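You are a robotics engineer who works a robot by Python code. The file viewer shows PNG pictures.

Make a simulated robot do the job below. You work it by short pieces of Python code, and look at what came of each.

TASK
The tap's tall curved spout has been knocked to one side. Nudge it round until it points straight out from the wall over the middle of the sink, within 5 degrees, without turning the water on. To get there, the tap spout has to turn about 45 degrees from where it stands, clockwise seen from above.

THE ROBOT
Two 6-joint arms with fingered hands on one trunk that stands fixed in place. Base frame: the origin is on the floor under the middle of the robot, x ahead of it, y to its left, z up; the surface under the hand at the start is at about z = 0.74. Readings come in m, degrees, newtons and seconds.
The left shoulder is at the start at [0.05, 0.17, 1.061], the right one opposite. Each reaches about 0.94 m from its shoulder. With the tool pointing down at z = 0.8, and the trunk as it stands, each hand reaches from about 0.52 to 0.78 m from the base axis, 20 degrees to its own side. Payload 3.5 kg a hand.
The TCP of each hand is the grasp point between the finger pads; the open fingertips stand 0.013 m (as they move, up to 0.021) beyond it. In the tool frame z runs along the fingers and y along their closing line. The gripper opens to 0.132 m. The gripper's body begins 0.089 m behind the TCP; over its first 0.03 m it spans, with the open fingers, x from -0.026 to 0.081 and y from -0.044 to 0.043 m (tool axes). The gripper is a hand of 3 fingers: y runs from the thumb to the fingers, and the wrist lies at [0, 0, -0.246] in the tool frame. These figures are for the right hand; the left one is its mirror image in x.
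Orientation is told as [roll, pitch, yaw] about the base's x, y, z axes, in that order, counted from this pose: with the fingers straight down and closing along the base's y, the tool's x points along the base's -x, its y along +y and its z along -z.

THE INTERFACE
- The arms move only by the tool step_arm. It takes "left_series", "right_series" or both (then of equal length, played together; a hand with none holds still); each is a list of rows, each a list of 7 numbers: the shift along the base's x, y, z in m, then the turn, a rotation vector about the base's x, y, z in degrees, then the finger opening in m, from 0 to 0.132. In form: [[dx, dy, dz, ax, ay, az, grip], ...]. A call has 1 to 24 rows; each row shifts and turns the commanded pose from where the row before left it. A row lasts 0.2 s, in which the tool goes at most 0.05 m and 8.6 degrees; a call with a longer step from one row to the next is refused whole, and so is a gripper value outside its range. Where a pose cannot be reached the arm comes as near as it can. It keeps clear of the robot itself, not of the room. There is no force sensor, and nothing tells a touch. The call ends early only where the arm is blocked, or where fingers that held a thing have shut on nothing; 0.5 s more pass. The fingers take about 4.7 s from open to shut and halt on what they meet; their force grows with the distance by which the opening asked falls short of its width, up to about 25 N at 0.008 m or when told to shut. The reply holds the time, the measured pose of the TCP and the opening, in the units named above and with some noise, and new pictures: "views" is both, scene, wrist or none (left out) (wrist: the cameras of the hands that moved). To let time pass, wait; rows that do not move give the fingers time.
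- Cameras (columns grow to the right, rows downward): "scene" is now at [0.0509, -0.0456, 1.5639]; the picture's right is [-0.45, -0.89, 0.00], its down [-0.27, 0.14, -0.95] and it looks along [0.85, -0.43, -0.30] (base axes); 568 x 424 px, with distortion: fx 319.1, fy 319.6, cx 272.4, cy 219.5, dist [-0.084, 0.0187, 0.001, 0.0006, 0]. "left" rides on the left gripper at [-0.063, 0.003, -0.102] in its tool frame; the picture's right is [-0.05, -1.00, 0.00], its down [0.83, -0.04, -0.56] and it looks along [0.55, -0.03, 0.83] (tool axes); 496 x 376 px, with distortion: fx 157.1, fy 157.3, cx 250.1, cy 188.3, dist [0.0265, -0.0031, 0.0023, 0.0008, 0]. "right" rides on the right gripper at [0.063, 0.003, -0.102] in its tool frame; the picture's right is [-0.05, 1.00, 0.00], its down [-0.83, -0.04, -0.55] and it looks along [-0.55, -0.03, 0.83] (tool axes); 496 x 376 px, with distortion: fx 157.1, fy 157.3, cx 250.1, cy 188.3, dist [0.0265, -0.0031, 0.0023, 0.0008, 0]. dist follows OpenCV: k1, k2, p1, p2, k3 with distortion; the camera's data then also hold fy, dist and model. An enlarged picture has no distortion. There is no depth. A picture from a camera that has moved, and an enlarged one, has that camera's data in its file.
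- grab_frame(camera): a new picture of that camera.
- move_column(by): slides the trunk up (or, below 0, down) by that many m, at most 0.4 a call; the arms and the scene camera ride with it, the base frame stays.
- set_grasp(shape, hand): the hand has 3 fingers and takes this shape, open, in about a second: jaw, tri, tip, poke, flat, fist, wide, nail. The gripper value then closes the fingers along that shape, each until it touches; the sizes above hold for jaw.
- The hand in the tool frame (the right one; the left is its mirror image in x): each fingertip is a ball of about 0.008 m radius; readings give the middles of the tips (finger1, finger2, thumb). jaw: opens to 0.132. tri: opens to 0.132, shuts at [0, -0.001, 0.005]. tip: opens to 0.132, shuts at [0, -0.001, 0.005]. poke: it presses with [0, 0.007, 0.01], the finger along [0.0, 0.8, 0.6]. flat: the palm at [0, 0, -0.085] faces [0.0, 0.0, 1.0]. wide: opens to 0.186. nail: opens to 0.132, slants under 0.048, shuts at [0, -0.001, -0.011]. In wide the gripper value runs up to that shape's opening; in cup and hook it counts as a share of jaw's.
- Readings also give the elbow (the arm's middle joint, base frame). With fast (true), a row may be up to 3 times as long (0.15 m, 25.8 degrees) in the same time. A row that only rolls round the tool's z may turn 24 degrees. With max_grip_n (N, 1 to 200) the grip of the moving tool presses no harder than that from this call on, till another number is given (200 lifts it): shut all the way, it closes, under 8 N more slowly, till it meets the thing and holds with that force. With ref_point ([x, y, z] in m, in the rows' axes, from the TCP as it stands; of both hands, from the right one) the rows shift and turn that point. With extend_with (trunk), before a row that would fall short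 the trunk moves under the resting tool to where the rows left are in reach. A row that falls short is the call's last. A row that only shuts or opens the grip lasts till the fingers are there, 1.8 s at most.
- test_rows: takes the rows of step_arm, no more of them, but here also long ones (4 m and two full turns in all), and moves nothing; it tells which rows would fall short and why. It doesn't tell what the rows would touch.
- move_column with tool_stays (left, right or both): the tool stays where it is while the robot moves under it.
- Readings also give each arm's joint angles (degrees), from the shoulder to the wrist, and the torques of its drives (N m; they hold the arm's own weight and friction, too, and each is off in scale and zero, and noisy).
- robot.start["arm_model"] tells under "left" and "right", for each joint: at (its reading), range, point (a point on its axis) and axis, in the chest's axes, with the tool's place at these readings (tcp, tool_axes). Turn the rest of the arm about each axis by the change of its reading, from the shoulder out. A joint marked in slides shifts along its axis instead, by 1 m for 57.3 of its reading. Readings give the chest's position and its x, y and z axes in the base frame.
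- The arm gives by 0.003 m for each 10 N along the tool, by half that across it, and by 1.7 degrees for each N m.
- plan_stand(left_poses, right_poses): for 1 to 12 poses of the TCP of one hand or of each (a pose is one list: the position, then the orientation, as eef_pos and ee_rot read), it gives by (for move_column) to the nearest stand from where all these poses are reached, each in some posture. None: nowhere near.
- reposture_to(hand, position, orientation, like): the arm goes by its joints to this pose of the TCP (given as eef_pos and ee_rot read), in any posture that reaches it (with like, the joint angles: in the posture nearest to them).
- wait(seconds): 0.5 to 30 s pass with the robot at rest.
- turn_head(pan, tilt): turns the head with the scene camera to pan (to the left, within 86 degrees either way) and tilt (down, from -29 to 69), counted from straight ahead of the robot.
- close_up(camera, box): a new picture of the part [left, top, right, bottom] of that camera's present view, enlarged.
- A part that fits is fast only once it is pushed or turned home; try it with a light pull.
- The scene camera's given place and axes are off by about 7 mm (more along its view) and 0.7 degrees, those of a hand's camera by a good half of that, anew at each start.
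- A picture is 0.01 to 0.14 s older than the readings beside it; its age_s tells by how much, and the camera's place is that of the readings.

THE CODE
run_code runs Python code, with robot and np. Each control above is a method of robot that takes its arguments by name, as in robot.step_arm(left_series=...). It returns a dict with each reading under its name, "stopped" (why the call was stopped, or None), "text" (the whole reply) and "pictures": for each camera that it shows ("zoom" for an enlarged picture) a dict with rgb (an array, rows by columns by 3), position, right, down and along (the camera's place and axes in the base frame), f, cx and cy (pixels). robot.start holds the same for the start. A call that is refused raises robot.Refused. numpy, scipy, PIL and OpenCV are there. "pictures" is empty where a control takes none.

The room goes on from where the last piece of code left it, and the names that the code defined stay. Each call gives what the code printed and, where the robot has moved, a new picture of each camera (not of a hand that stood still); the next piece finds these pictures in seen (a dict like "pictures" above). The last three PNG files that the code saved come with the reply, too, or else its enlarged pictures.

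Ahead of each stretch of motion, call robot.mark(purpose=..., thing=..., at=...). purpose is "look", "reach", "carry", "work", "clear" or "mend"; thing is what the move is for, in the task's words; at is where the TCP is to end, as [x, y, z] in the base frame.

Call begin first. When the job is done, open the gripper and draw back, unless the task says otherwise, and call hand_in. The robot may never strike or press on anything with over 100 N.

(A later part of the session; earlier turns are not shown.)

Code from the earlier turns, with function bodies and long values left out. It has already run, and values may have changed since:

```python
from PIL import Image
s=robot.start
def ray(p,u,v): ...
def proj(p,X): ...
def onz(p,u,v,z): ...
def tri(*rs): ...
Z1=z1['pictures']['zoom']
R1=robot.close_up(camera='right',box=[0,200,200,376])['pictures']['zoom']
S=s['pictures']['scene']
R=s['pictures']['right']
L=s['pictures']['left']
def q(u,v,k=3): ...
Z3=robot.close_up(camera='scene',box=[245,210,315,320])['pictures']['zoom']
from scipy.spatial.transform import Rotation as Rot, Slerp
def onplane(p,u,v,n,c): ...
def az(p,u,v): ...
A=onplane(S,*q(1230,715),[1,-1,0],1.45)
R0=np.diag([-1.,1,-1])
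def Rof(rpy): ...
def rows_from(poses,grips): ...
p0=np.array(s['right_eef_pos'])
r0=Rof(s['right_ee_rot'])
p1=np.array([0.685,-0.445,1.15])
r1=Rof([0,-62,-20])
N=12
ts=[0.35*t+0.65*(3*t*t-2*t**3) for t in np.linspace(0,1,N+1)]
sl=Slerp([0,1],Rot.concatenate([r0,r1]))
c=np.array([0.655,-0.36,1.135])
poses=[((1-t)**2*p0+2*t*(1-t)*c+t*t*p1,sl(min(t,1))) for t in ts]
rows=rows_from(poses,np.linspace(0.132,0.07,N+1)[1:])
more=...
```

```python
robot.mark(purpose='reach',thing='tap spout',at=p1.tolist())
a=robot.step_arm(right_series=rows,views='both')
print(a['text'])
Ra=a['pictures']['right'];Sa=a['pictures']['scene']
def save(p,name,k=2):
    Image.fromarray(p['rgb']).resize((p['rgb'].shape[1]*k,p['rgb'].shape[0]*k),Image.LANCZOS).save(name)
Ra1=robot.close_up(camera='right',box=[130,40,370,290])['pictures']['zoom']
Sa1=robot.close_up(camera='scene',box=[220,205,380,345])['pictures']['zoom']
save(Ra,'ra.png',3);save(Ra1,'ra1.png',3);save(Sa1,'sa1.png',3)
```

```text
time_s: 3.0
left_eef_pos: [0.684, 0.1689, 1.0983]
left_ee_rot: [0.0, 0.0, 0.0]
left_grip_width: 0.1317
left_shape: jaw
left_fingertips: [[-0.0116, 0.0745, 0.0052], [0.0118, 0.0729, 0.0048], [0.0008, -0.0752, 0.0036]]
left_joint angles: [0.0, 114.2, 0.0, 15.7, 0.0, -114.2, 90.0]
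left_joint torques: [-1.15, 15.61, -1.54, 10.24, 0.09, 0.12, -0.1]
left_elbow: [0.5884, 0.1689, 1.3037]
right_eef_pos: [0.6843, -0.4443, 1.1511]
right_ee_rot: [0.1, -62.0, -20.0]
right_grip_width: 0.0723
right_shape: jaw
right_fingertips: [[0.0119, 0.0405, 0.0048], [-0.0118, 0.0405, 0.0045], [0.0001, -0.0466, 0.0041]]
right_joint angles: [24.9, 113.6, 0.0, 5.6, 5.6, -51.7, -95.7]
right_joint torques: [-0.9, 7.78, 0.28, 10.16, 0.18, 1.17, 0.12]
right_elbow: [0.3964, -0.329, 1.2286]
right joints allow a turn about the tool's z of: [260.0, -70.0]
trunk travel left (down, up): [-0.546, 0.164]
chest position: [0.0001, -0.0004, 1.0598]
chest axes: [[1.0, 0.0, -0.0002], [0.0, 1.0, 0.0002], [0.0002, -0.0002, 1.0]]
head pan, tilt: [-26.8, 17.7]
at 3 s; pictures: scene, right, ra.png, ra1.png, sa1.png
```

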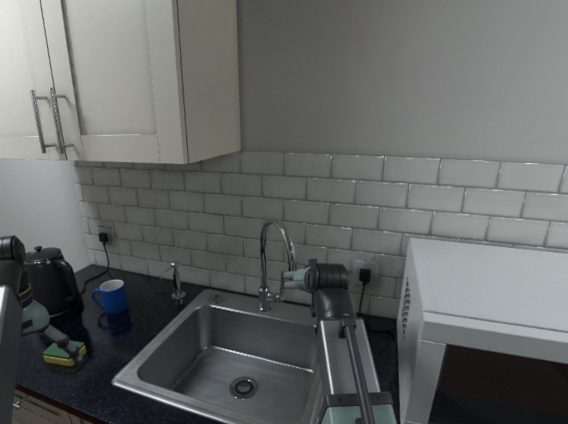

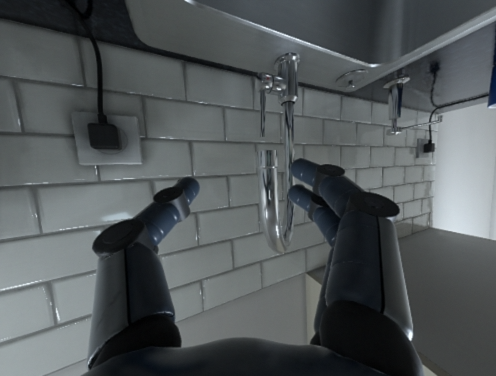

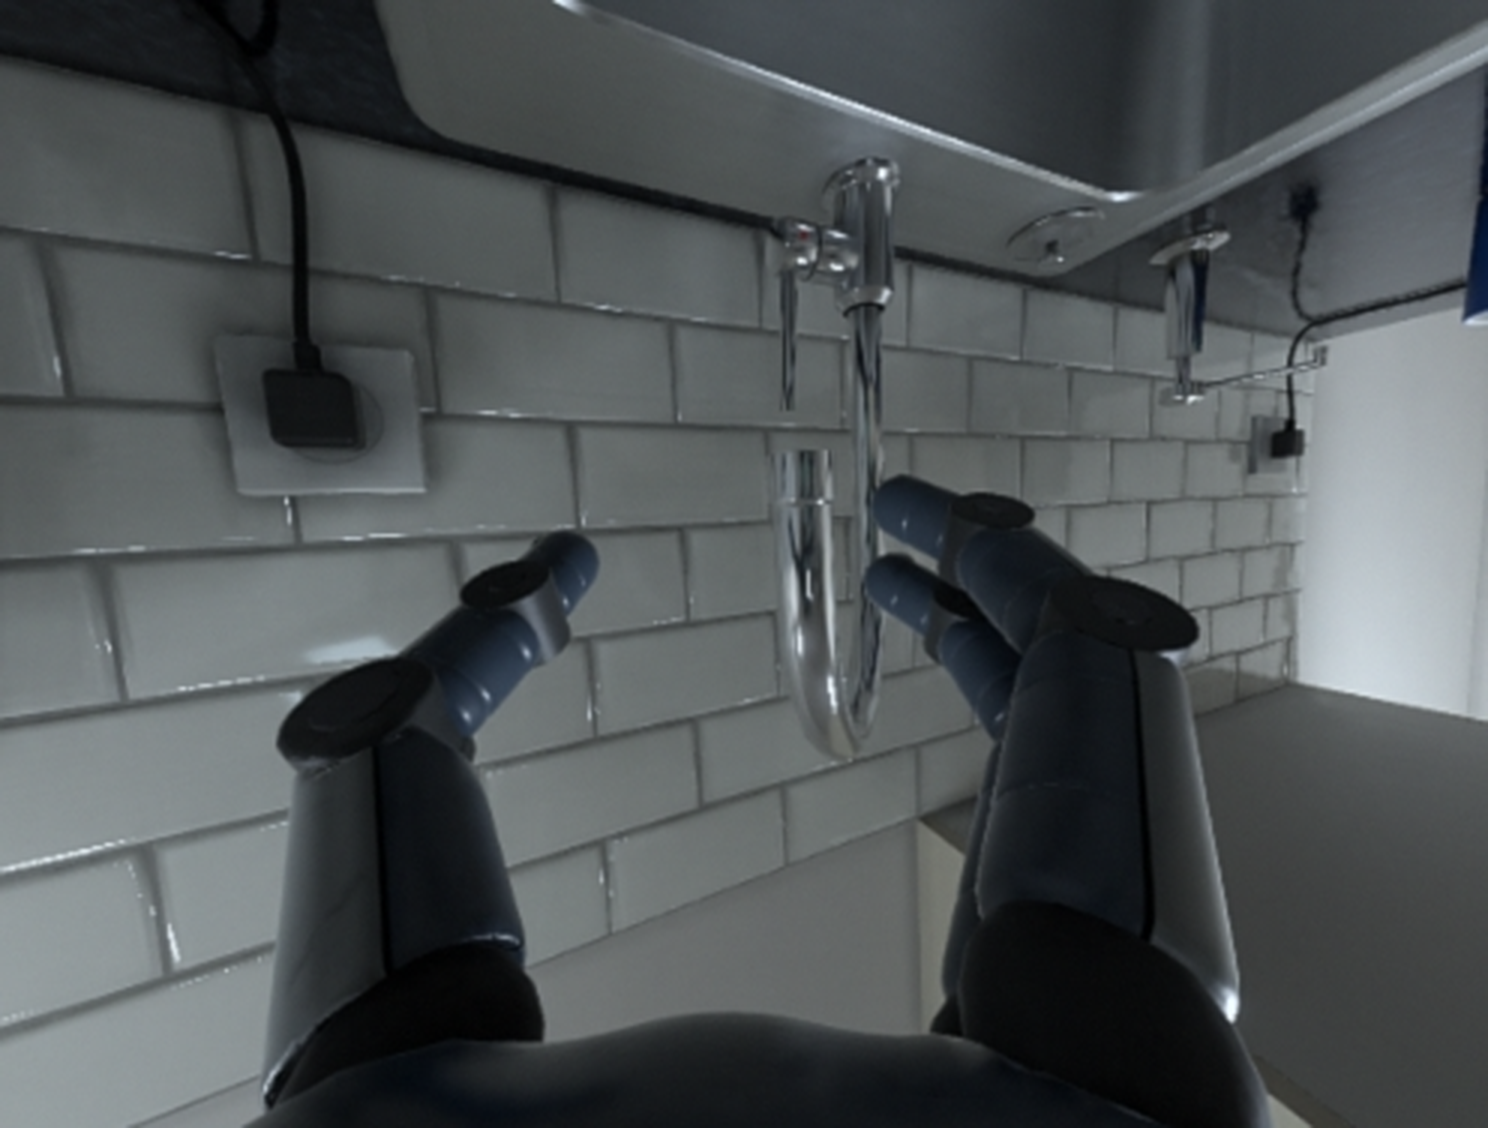

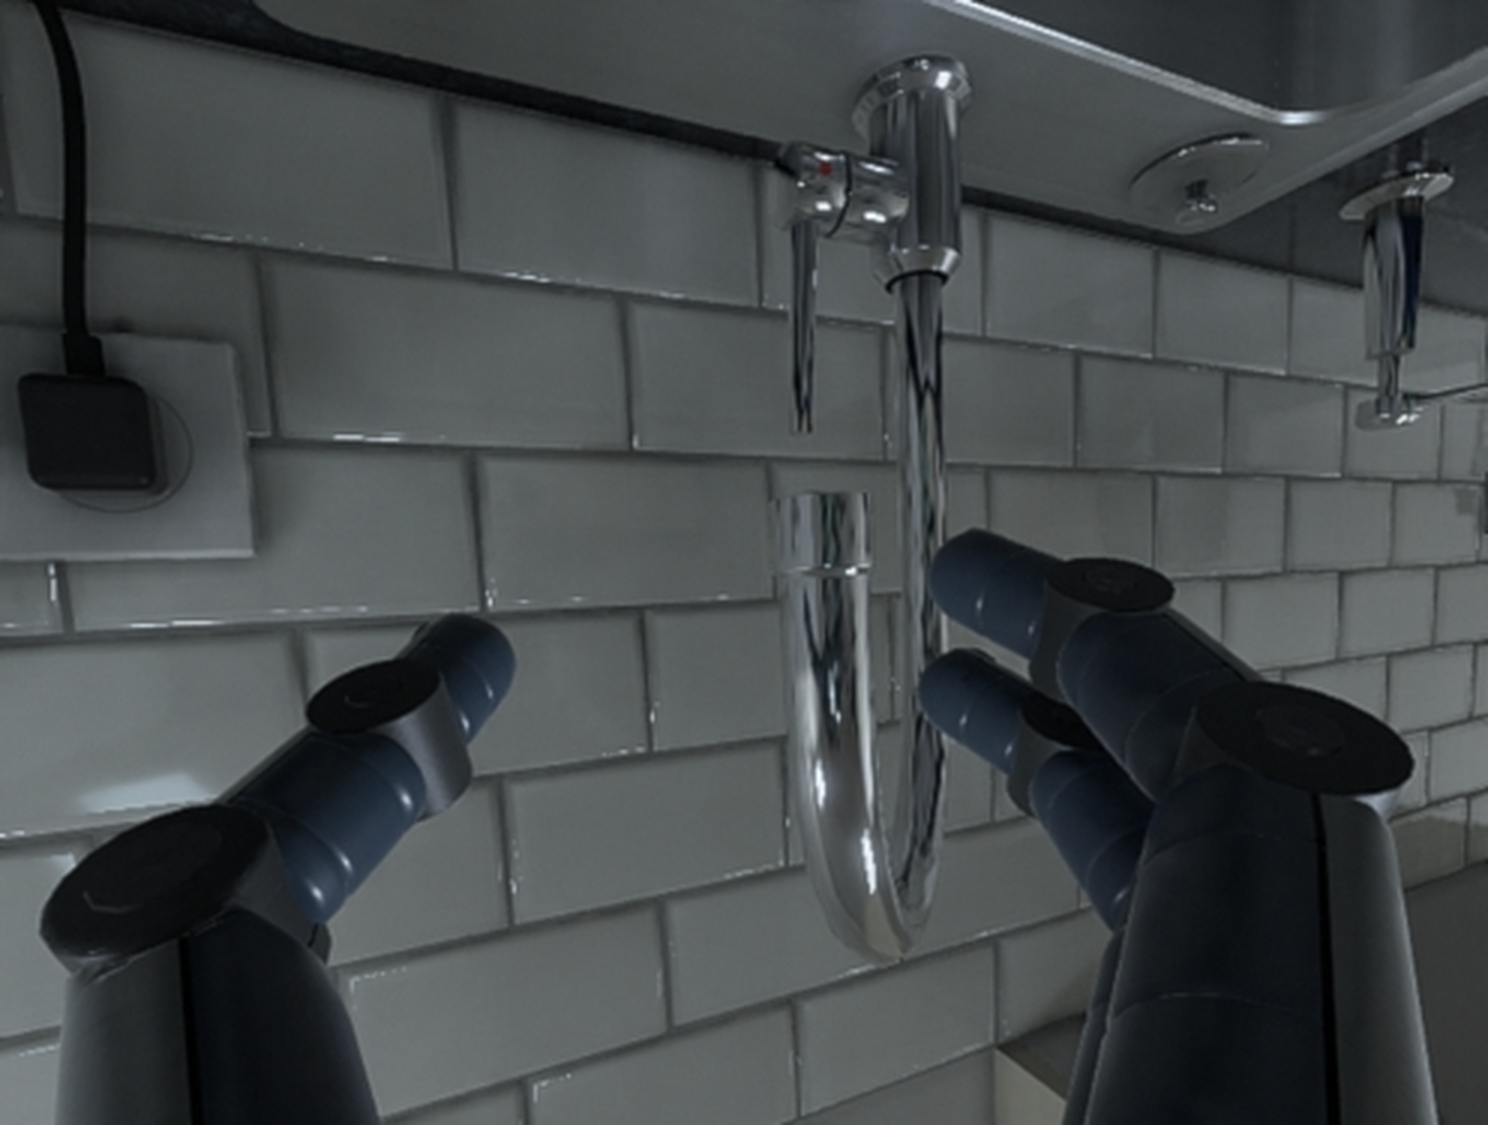

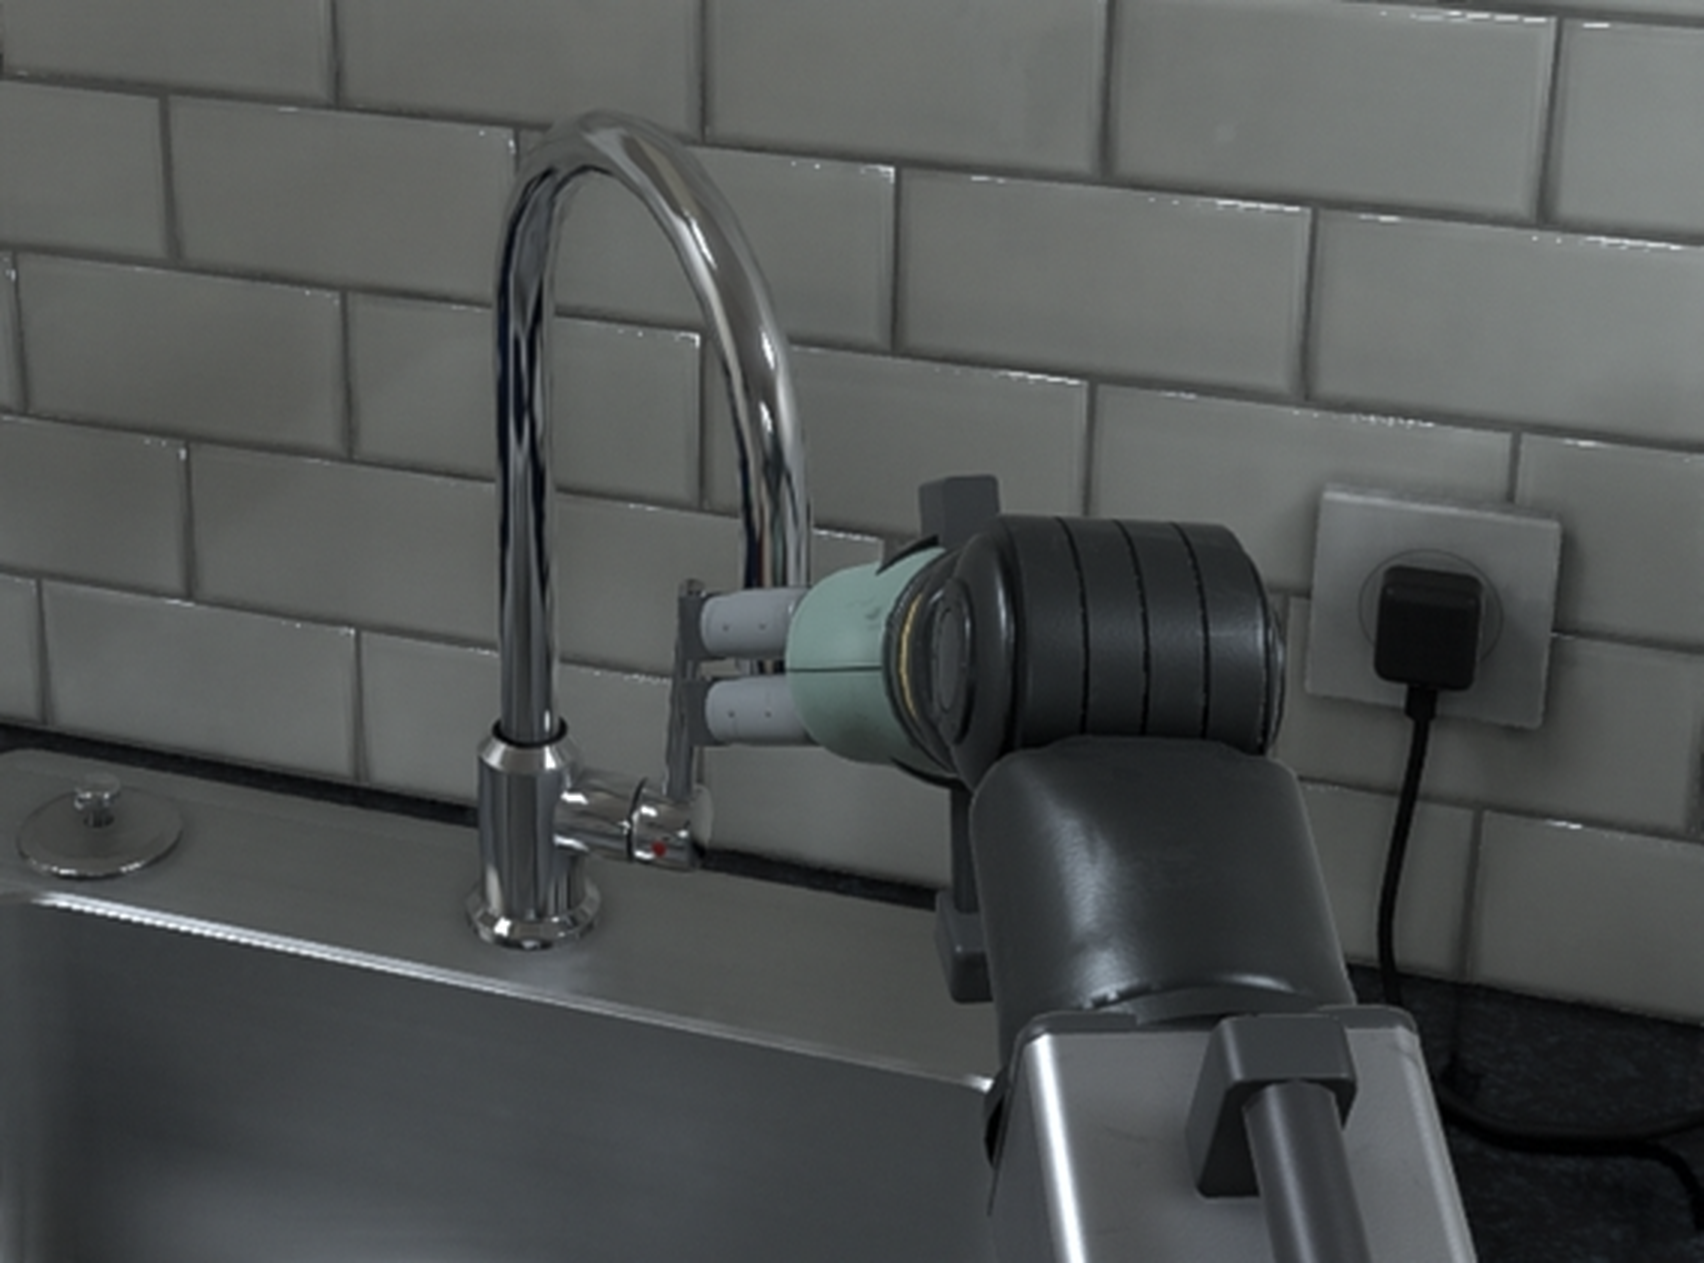

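```python
from scipy.optimize import least_squares
obs=[]
def add(name,*os_):
    for cam,p,uv in os_: obs.append((name,cam,p,np.array(uv,float)))
z3=lambda u,v:('s',Z3,q(u,v));ra1=lambda u,v:('r',Ra1,q(u,v));r1_=lambda u,v:('r',R1,q(u,v,2));sa1=lambda u,v:('s',Sa1,q(u,v));ra=lambda u,v:('r',Ra,q(u,v))
add('lever',z3(884,692),r1_(230,446),ra1(801,432))
add('red',z3(840,1033),ra1(826,169))
add('out',z3(992,803),ra1(822,494))
add('ring',z3(992,738),ra1(824,572))
add('collar',z3(675,882),ra1(917,284))
add('base',z3(680,1122),ra1(912,100))
add('knob',sa1(97,785),ra1(1197,212),r1_(897,328))
add('so1',sa1(1322,487),ra1(254,557));add('so2',sa1(1305,695),ra1(233,343))
add('so3',sa1(1560,520),ra(238,494));add('so4',sa1(1541,728),ra(214,338))
add('t1',z3(1375,897),ra1(455,271),r1_(15,200))
add('t2',z3(897,820),ra1(762,307),r1_(405,323))
add('t3',z3(452,750),ra1(983,338))
add('t4',z3(1647,708),ra1(272,437))
add('t5',z3(1135,635),ra1(632,451),r1_(25,457))
add('t6',z3(1128,855),ra1(622,292),r1_(222,272))
add('drain',('s',Sa,(243.5,387)),('r',R,q(621,473)),('l',L,(463,64)))
add('soap',('s',Sa,(178,295)),('r',R,q(758,845)),ra1(1396,195))
def tips(a):
    M=Rof(a['right_ee_rot']).as_matrix()@R0
    return np.array(a['right_eef_pos'])+np.array(a['right_fingertips'])@M.T
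T=tips(a)
fixed={'f1':T[0],'f2':T[1],'th':T[2]}
add('f1',ra1(978,577));add('f2',ra1(958,690));add('th',ra1(468,660))
def corr(p,e):
    M=np.array([p['right'],p['down'],p['along']]).T
    M2=M@Rot.from_rotvec(e[3:]).as_matrix()
    d=dict(p);d['position']=np.array(p['position'])+M@e[:3];d['right'],d['down'],d['along']=M2.T;return d
def solve():
    names=sorted({o[0] for o in obs}-set(fixed))
    X0=np.array([tri(*[ray(o[2],*o[3]) for o in obs if o[0]==n])[0] for n in names])
    sig=np.array([.005,.005,.009,.009,.009,.009]+[.003,.003,.005,.005,.005,.005]*2)
    ci={'s':0,'r':6,'l':12}
    def f(x):
        P=dict(zip(names,x[18:].reshape(-1,3)));P.update(fixed)
        r=[(proj(corr(p,x[ci[c]:ci[c]+6]),P[n])-uv)/(2.5 if n in fixed else 0.9) for n,c,p,uv in obs]
        return np.concatenate(r+[x[:18]/sig])
    o=least_squares(f,np.r_[np.zeros(18),X0.ravel()],loss='soft_l1',x_scale=0.01)
    return dict(zip(names,o.x[18:].reshape(-1,3))),{c:o.x[i:i+6] for c,i in ci.items()},o
P,E,o=solve()
for n in P: print(n,P[n].round(4),round(P[n][0]-P[n][1],3))
print({k:v.round(4) for k,v in E.items()},np.abs(o.fun).max(),o.fun.std())
ax=(P['collar']+P['base'])[:2]/2;ou=(P['out']+P['ring'])[:2]/2
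d=ou-ax;print(ax,ou,np.linalg.norm(d),np.degrees(np.arctan2(d[1],d[0]))%360)
d=P['drain'][:2]-ax;print('to drain',np.degrees(np.arctan2(d[1],d[0])))
print('tube dia',88/3/Z3['f']*((P['ring']-Z3['position'])@Z3['along']))
```

```text
base [ 0.9391 -0.4452  0.9131] 1.384
collar [ 0.9392 -0.4447  0.9966] 1.384
drain [ 0.7952 -0.3008  0.7409] 1.096
knob [ 1.0737 -0.3056  0.9357] 1.379
lever [ 0.8974 -0.4937  1.0668] 1.391
out [ 0.7481 -0.4449  1.1166] 1.193
red [ 0.8876 -0.4745  0.9645] 1.362
ring [ 0.7474 -0.4446  1.1353] 1.192
so1 [ 0.7811 -0.694   1.1147] 1.475
so2 [ 0.7818 -0.6936  1.0293] 1.475
so3 [ 0.7215 -0.7519  1.1145] 1.473
so4 [ 0.7225 -0.7541  1.0309] 1.477
soap [ 1.1645 -0.1817  0.9125] 1.346
t1 [ 0.8519 -0.6407  0.9857] 1.493
t2 [ 0.9607 -0.5319  0.9849] 1.493
t3 [ 1.0657 -0.4213  0.9867] 1.487
t4 [ 0.7933 -0.6913  1.0651] 1.485
t5 [ 0.9064 -0.5853  1.0636] 1.492
t6 [ 0.9044 -0.5842  0.9883] 1.489
{'s': array([-0.0016,  0.0057, -0.0068, -0.0042, -0.0142,  0.0001]), 'r': array([ 0.0002, -0.0029, -0.0015,  0.    ,  0.0067,  0.0023]), 'l': array([-0.0001,  0.0007,  0.0018, -0.0012, -0.0009,  0.0008])} 2.2457213294091756 0.5659865358889141
[ 0.93918886 -0.44495719] [ 0.74774873 -0.44475679] 0.191440232607508 179.9400228555611
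to drain 134.96680241308687
tube dia 0.021590458210849737
at 3 s; pictures: none, as the robot has not moved
```

```python
Ma=Rof(a['right_ee_rot']).as_matrix()@R0;pa=np.array(a['right_eef_pos'])
Rc=corr(Ra1,E['r'])
def tool_pt(u,v,x):
    o,d=ray(Rc,*q(u,v));o=Ma.T@(o-pa);d=Ma.T@d
    return (o+d*(x-o[0])/d[0]).round(4)
print('tip',tool_pt(468,660,0))
for x in (0.008,0.011): print('dj',tool_pt(378,695,x),'mj',tool_pt(155,880,x))
for uv in [(515,660),(500,710),(470,750),(468,790),(420,820),(370,870),(325,920)]: print(uv,tool_pt(*uv,0))
print('tube in tool',Ma.T@(np.r_[ou,1.15]-pa))
```

```text
tip [ 0.     -0.0457  0.0043]
dj [ 0.008  -0.0497 -0.0168] mj [ 0.008  -0.0595 -0.0492]
dj [ 0.011  -0.0468 -0.0212] mj [ 0.011  -0.0561 -0.0519]
(515, 660) [ 0.     -0.0373  0.0036]
(500, 710) [ 0.     -0.0358 -0.0108]
(470, 750) [ 0.     -0.0375 -0.0202]
(468, 790) [ 0.     -0.0351 -0.0286]
(420, 820) [ 0.     -0.0397 -0.0339]
(370, 870) [ 0.     -0.0427 -0.0418]
(325, 920) [ 0.     -0.0447 -0.0488]
tube in tool [-0.02709308  0.02117844  0.05333478]
at 3 s; pictures: none, as the robot has not moved
```

```python
RR=0.1914;ZT=1.15
def pose_for(th,yaw,fw,lf,z=ZT):
    t=ax+RR*np.array([np.cos(np.radians(th)),np.sin(np.radians(th))])
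    y=np.radians(yaw);f=np.array([np.cos(y),np.sin(y)]);l=np.array([-np.sin(y),np.cos(y)])
    return np.r_[t-fw*f-lf*l,z],Rof([0,-62,yaw])
ps=[(p1,r1)]
for yaw,fw,lf in [(-19,0.050,0.016),(-17.5,0.034,0.009),(-16,0.018,0.002),(-15,0.004,-0.005),(-14,-0.005,-0.012),(-14,-0.008,-0.020),(-14,-0.008,-0.027)]:
    ps.append(pose_for(180,yaw,fw,lf))
st=np.array([2,2.6,3.2,3.7,4,4,4,4,4,3.7,3.2,2.6,1.9,1.2,0.6]);fr=np.cumsum(st)/st.sum()
for t in fr: ps.append(pose_for(180-44.7*t,-14-34*t,-0.008,-0.027))
rows2=rows_from(ps,[0.07]*len(ps))
print(len(rows2));print(np.array([p for p,_ in ps]).round(3))
print(robot.test_rows(right_series=rows2)['text'])
```

```text
22
[[ 0.685 -0.445  1.15 ]
 [ 0.695 -0.444  1.15 ]
 [ 0.713 -0.443  1.15 ]
 [ 0.73  -0.442  1.15 ]
 [ 0.745 -0.439  1.15 ]
 [ 0.756 -0.435  1.15 ]
 [ 0.76  -0.427  1.15 ]
 [ 0.762 -0.421  1.15 ]
 [ 0.763 -0.414  1.15 ]
 [ 0.764 -0.406  1.15 ]
 [ 0.766 -0.396  1.15 ]
 [ 0.769 -0.385  1.15 ]
 [ 0.774 -0.373  1.15 ]
 [ 0.779 -0.361  1.15 ]
 [ 0.785 -0.35   1.15 ]
 [ 0.791 -0.339  1.15 ]
 [ 0.799 -0.329  1.15 ]
 [ 0.806 -0.319  1.15 ]
 [ 0.814 -0.312  1.15 ]
 [ 0.82  -0.306  1.15 ]
 [ 0.824 -0.302  1.15 ]
 [ 0.827 -0.299  1.15 ]
 [ 0.829 -0.298  1.15 ]]
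every row is in reach
right fingertips at the last pose, as now bent (base frame): [[0.857, -0.27, 1.138], [0.864, -0.279, 1.159], [0.795, -0.332, 1.149]]
at 3 s; pictures: scene
```

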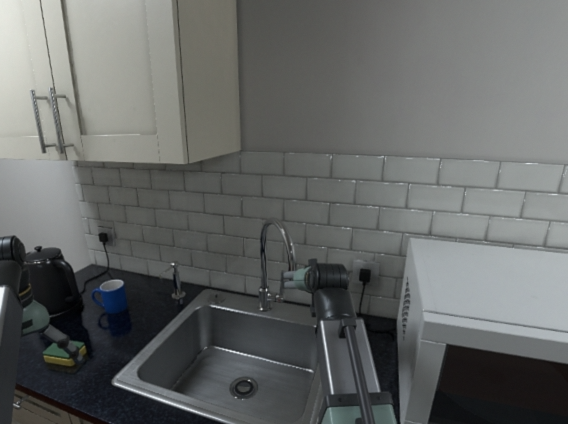

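```python
robot.mark(purpose='reach',thing='tap spout',at=ps[6][0].tolist())
b=robot.step_arm(right_series=rows2[:6],views='wrist')
for k in b:
    if k.startswith('right') or k=='stopped': print(k,b[k])
Rb1=robot.close_up(camera='right',box=[130,20,370,270])['pictures']['zoom']
save(Rb1,'rb1.png',3)
for n in ('out','ring','collar','base','lever'): print(n,((proj(corr(Rb1,E['r']),P[n])+.5)*3-.5).round())
```

```text
stopped None
right_eef_pos [0.7596, -0.4271, 1.1518]
right_ee_rot [0.2, -61.8, -14.1]
right_grip_width 0.0696
right_shape jaw
right_fingertips [[0.0122, 0.0419, 0.0057], [-0.0114, 0.0414, 0.0065], [-0.0003, -0.0433, 0.0038]]
right_joint angles [22.3, 111.2, 0.0, 9.0, 9.6, -50.0, -100.1]
right_joint torques [-0.63, 9.7, 0.25, 8.98, 0.28, 0.97, 0.11]
right_elbow [0.4619, -0.3374, 1.2318]
right joints allow a turn about the tool's z of [270.0, -70.0]
out [601. 533.]
ring [609. 657.]
collar [802. 313.]
base [792.  81.]
lever [656. 485.]
at 5 s; pictures: scene, right, rb1.png
```

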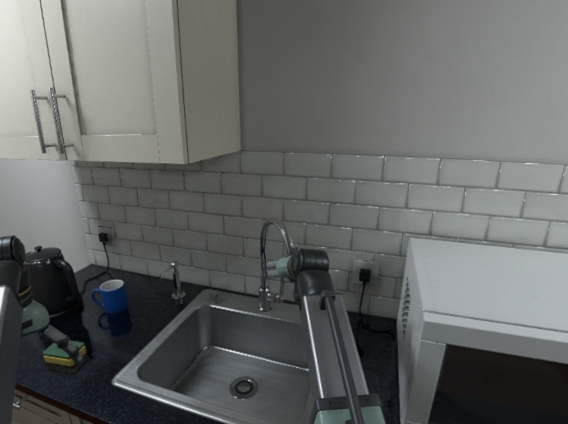

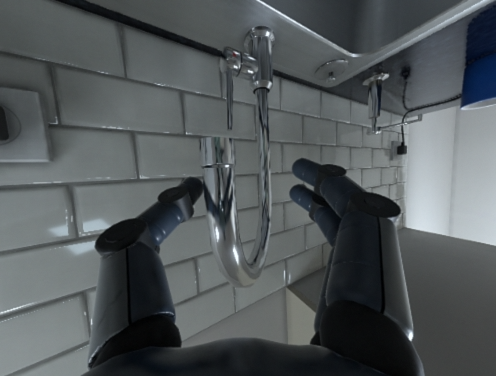

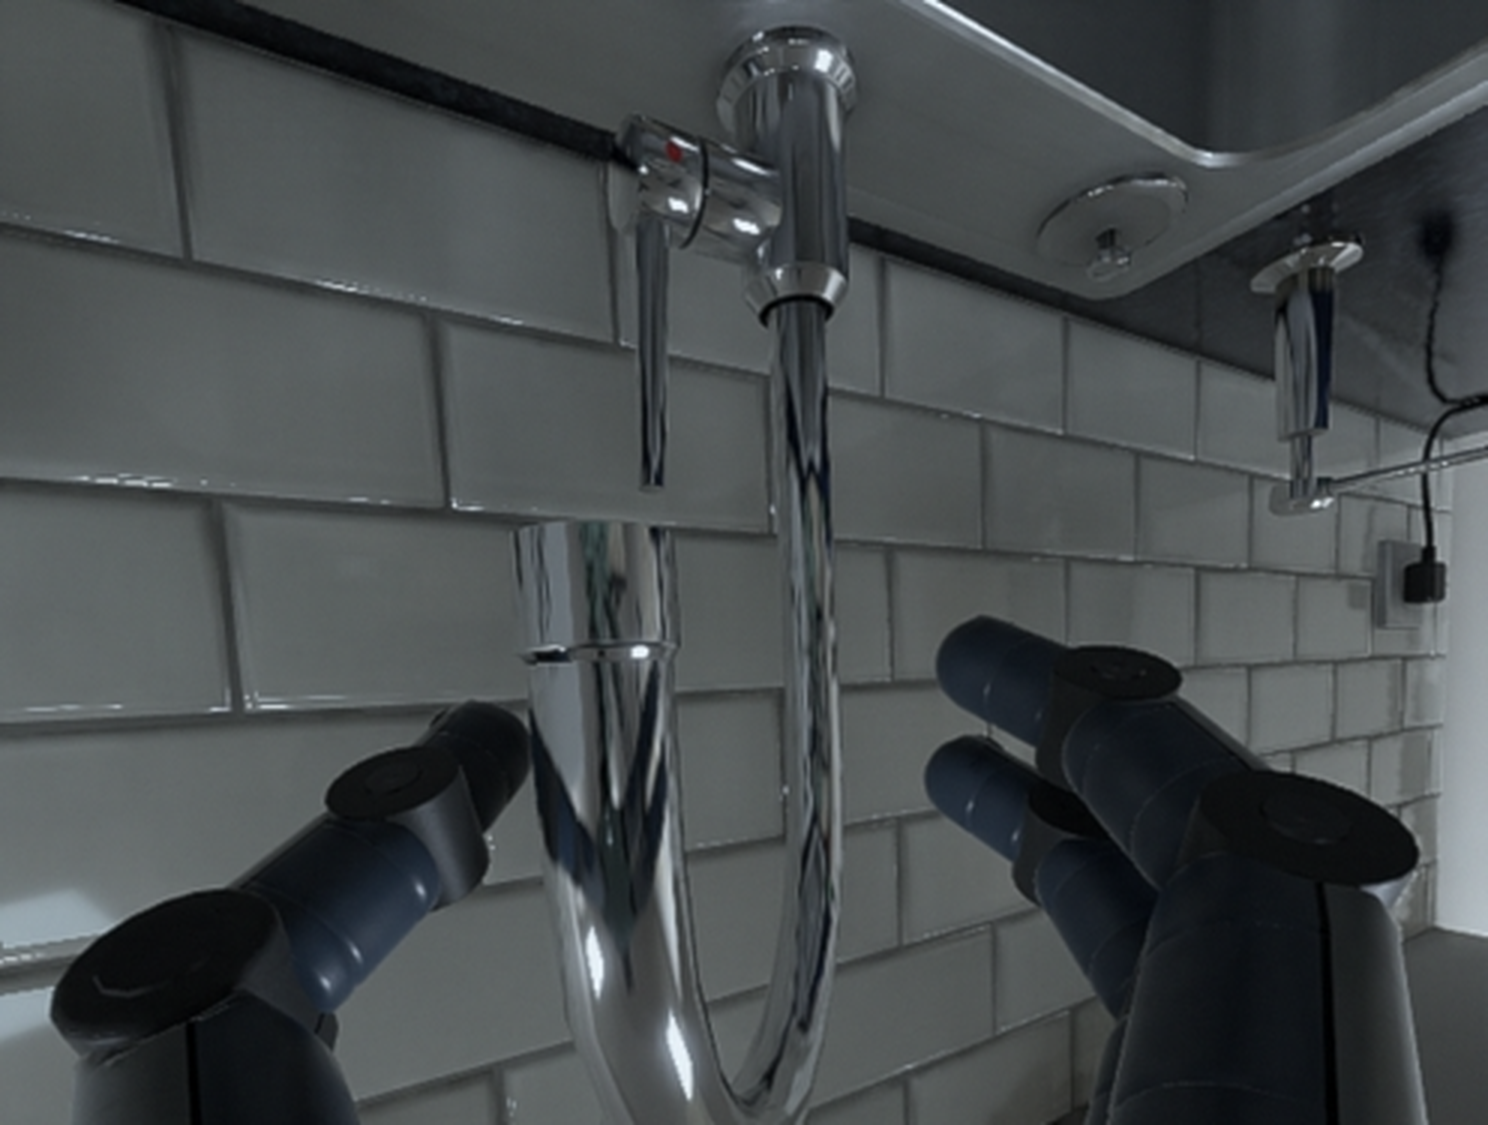

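```python
ps3=[ps[6],pose_for(180,-14,-0.009,-0.0245)]
for t in fr: ps3.append(pose_for(180-44.7*t,-14-34*t,-0.009,-0.025))
rows3=rows_from(ps3,[0.07]*len(ps3))
robot.mark(purpose='work',thing='tap spout',at=ps3[-1][0].tolist())
c_=robot.step_arm(right_series=rows3,views='wrist')
for k in c_:
    if k.startswith('right') or k=='stopped': print(k,c_[k])
Rc1=robot.close_up(camera='right',box=[110,20,350,270])['pictures']['zoom']
Sc1=robot.close_up(camera='scene',box=[180,205,340,345])['pictures']['zoom']
save(Rc1,'rc1.png',3);save(Sc1,'sc1.png',3)
def out_at(th,z): return np.r_[ax+RR*np.array([np.cos(np.radians(th)),np.sin(np.radians(th))]),z]
for n in ('collar','base','lever'): print(n,((proj(corr(Rc1,E['r']),P[n])+.5)*3-.5).round())
for th in (130,135,140): print(th,((proj(corr(Rc1,E['r']),out_at(th,1.1166))+.5)*3-.5).round(),((proj(corr(Sc1,E['s']),out_at(th,1.1166))+.5)*3-.5).round())
```

```text
stopped None
right_eef_pos [0.827, -0.3005, 1.1514]
right_ee_rot [0.0, -61.7, -48.1]
right_grip_width 0.0699
right_shape jaw
right_fingertips [[0.0122, 0.0419, 0.0057], [-0.0114, 0.0414, 0.0065], [-0.0003, -0.0433, 0.0038]]
right_joint angles [-2.9, 108.2, 0.0, 14.1, -47.7, -67.7, -37.1]
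right_joint torques [-1.8, 10.3, 0.31, 8.78, -0.51, 0.7, 0.13]
right_elbow [0.5859, -0.1407, 1.2382]
right joints allow a turn about the tool's z of [210.0, -130.0]
collar [785. 327.]
base [773. 102.]
lever [645. 521.]
130 [760. 530.] [637. 678.]
135 [650. 536.] [684. 687.]
140 [546. 544.] [733. 694.]
at 9 s; pictures: scene, right, rc1.png, sc1.png
```

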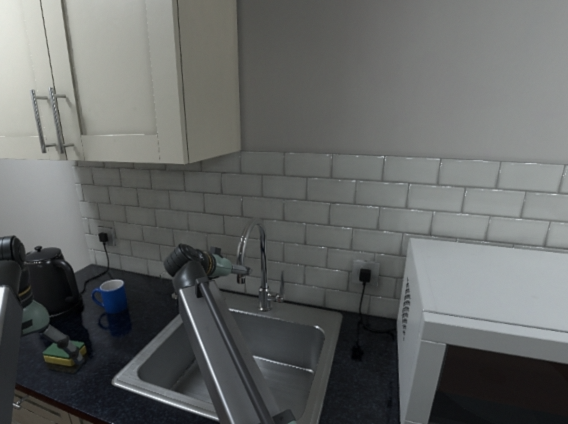

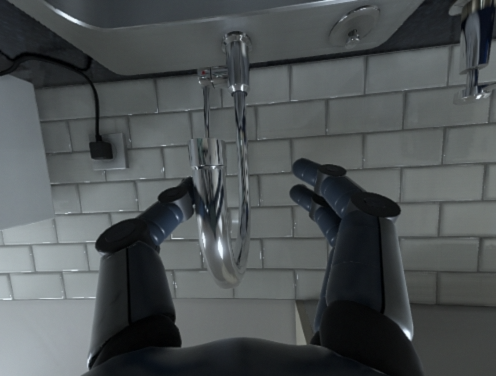

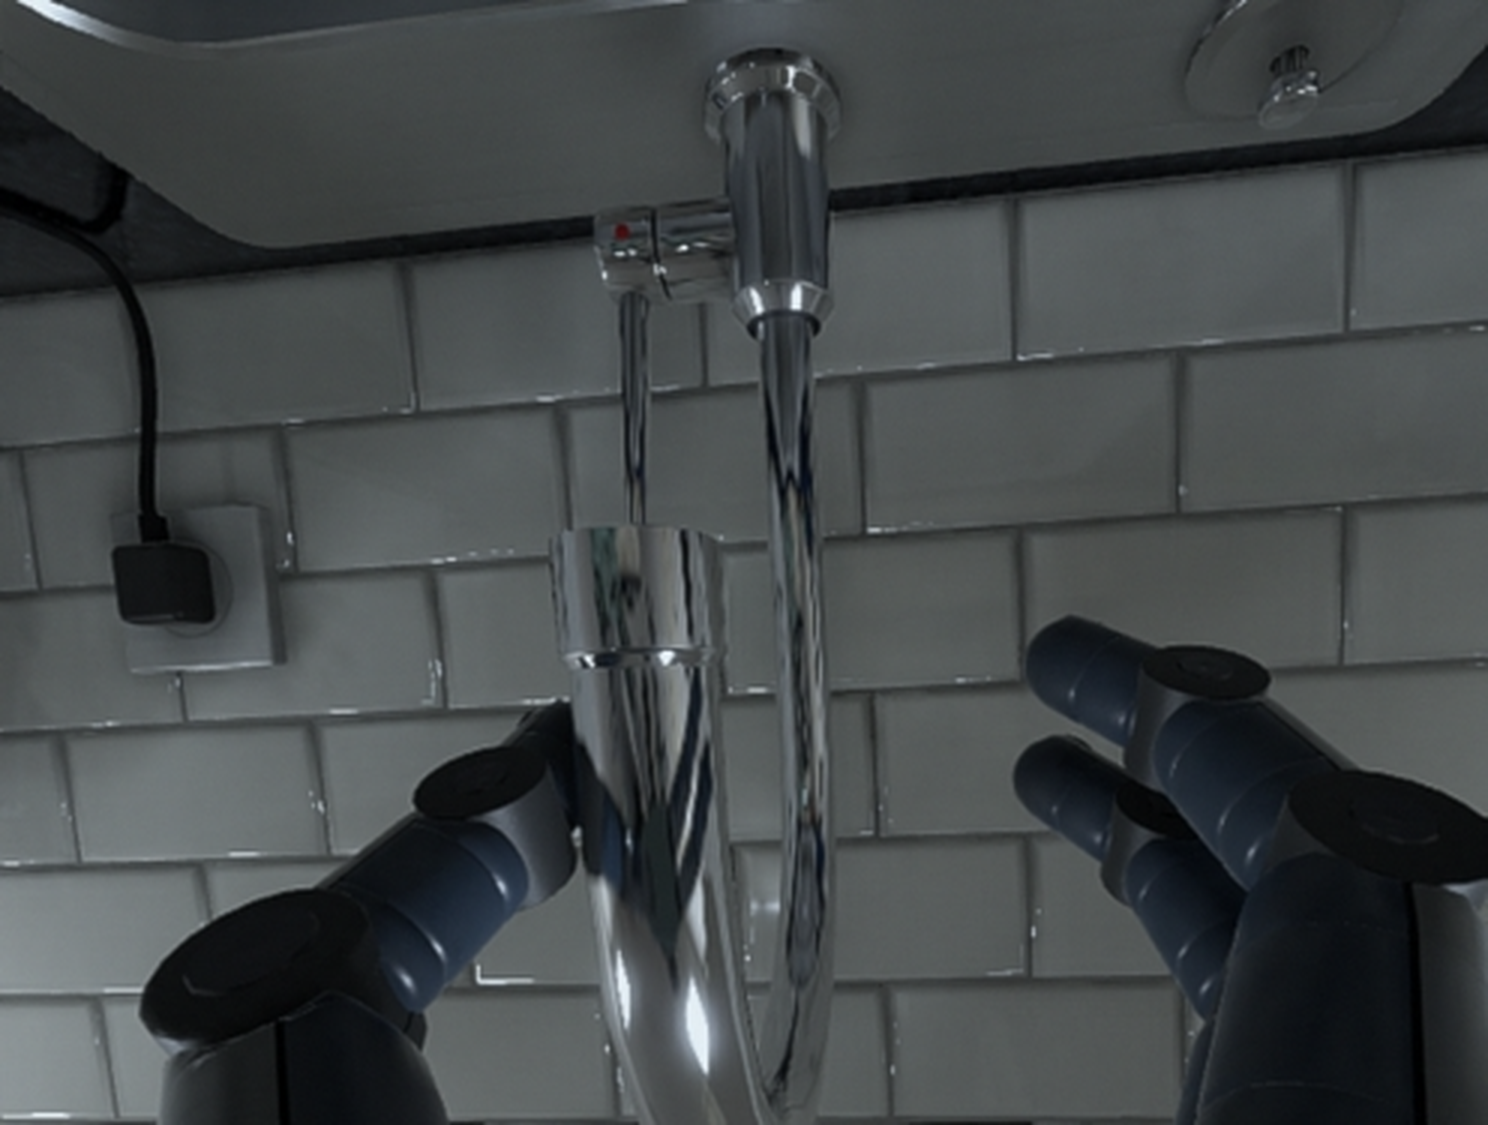

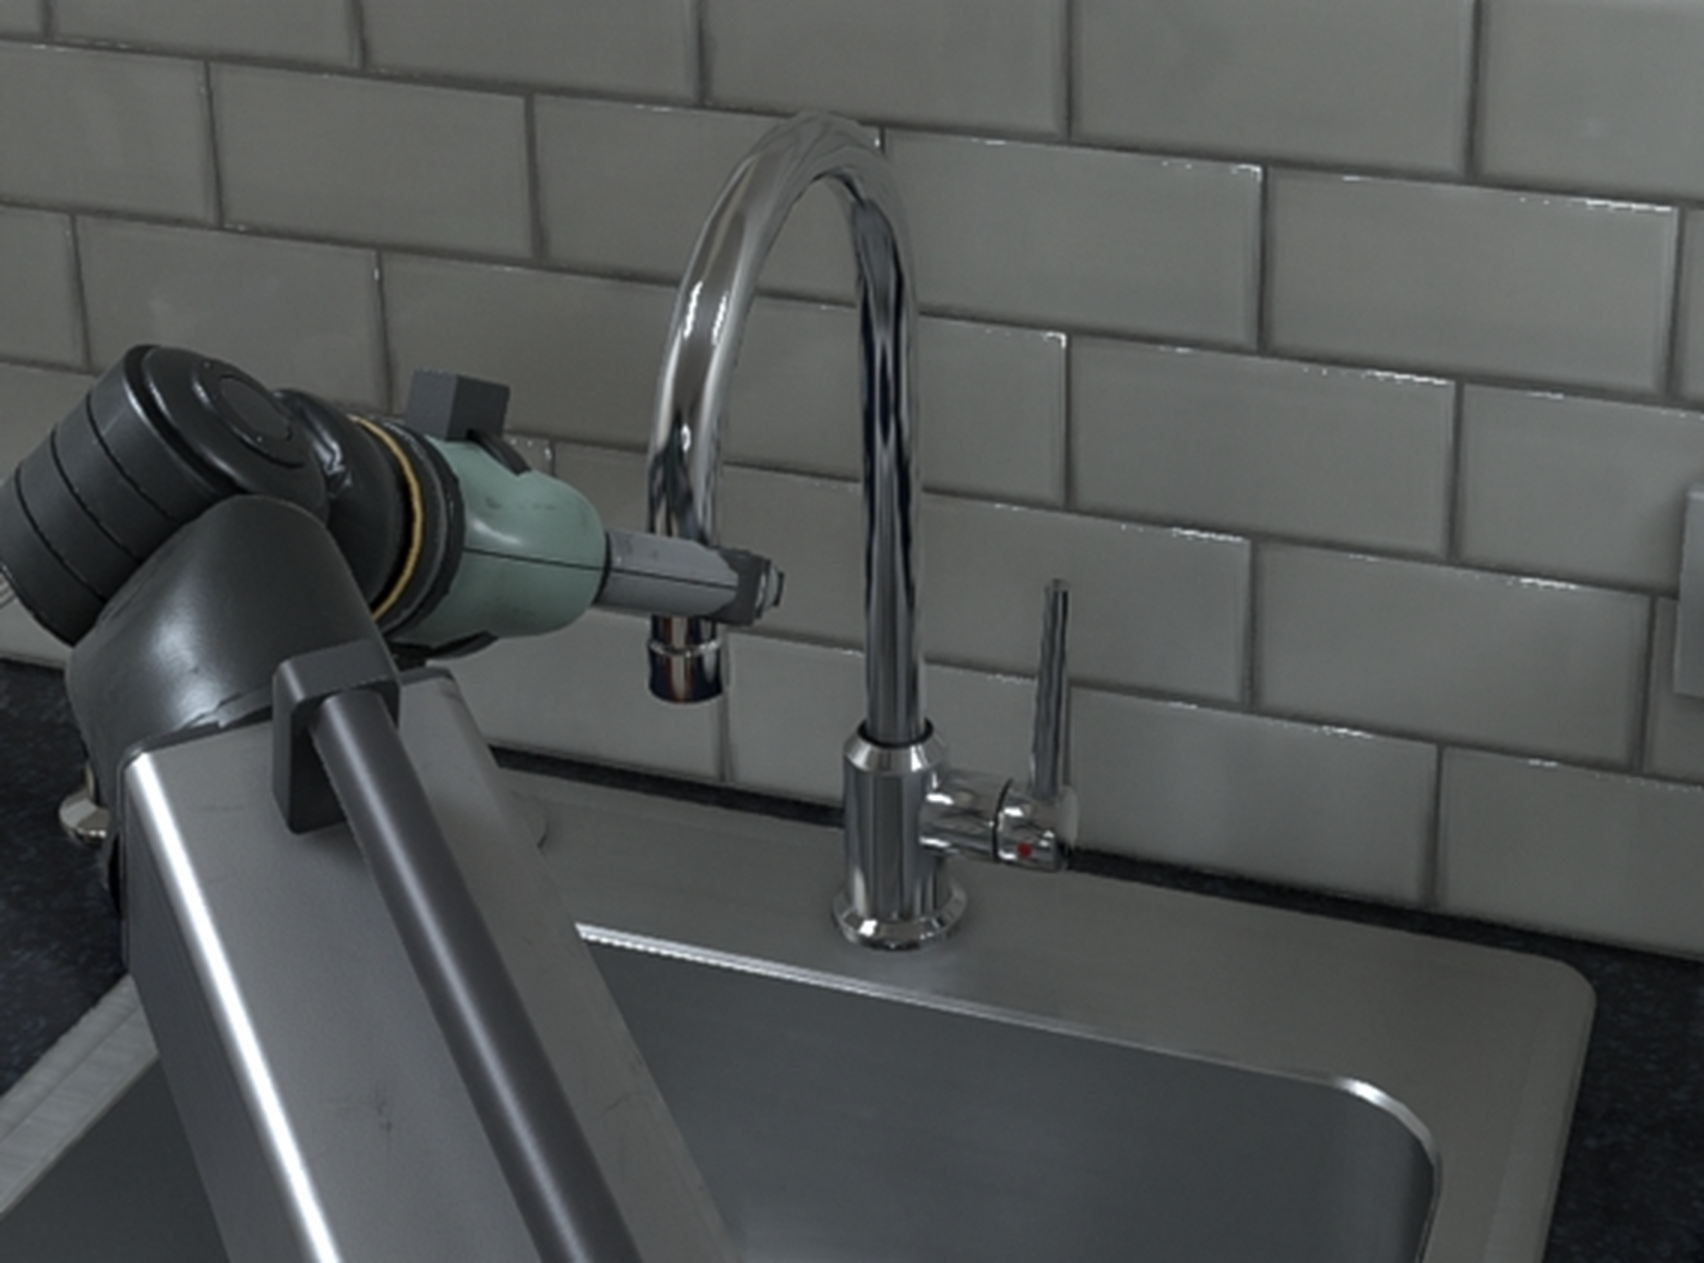

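```python
ps4=[ps3[-1]]
for yaw,fw,lf in [(-48,-0.007,-0.020),(-48,-0.001,-0.013),(-47.5,0.010,-0.007),(-46.5,0.026,-0.002),(-45,0.045,0.001),(-43,0.066,0.003),(-41,0.087,0.004),(-39,0.106,0.004),(-37,0.122,0.004),(-35.7,0.134,0.004),(-35,0.14,0.004)]:
    ps4.append(pose_for(135.3,yaw,fw,lf))
rows4=rows_from(ps4,np.minimum(0.132,0.07+0.0062*np.arange(1,12)))
robot.mark(purpose='clear',thing='tap spout',at=ps4[-1][0].tolist())
d_=robot.step_arm(right_series=rows4,views='wrist')
for k in d_:
    if k.startswith('right') or k=='stopped': print(k,d_[k])
Rd1=robot.close_up(camera='right',box=[130,40,370,290])['pictures']['zoom']
Sd1=robot.close_up(camera='scene',box=[180,205,340,345])['pictures']['zoom']
save(Rd1,'rd1.png',3);save(Sd1,'sd1.png',3)
for n in ('collar','base','lever'): print(n,((proj(corr(Rd1,E['r']),P[n])+.5)*3-.5).round(),((proj(corr(Sd1,E['s']),P[n])+.5)*3-.5).round())
for th in (130,135,140): print(th,((proj(corr(Rd1,E['r']),out_at(th,1.1166))+.5)*3-.5).round(),((proj(corr(Sd1,E['s']),out_at(th,1.1166))+.5)*3-.5).round())
```

```text
stopped None
right_eef_pos [0.6852, -0.2334, 1.1511]
right_ee_rot [0.0, -62.1, -34.8]
right_grip_width 0.131
right_shape jaw
right_fingertips [[0.0117, 0.0749, 0.005], [-0.0123, 0.0752, 0.0048], [0.0009, -0.0744, 0.0044]]
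right_joint angles [-7.6, 114.1, 0.0, 4.9, -40.7, -66.1, -47.7]
right_joint torques [-0.46, 8.01, 0.32, 10.5, -0.32, 0.71, 0.05]
right_elbow [0.4142, -0.1203, 1.2278]
right joints allow a turn about the tool's z of [220.0, -120.0]
collar [692. 358.] [897. 731.]
base [683. 211.] [901. 916.]
lever [591. 481.] [1059.  587.]
130 [800. 527.] [637. 678.]
135 [755. 529.] [684. 687.]
140 [709. 530.] [733. 694.]
at 12 s; pictures: scene, right, rd1.png, sd1.png
```

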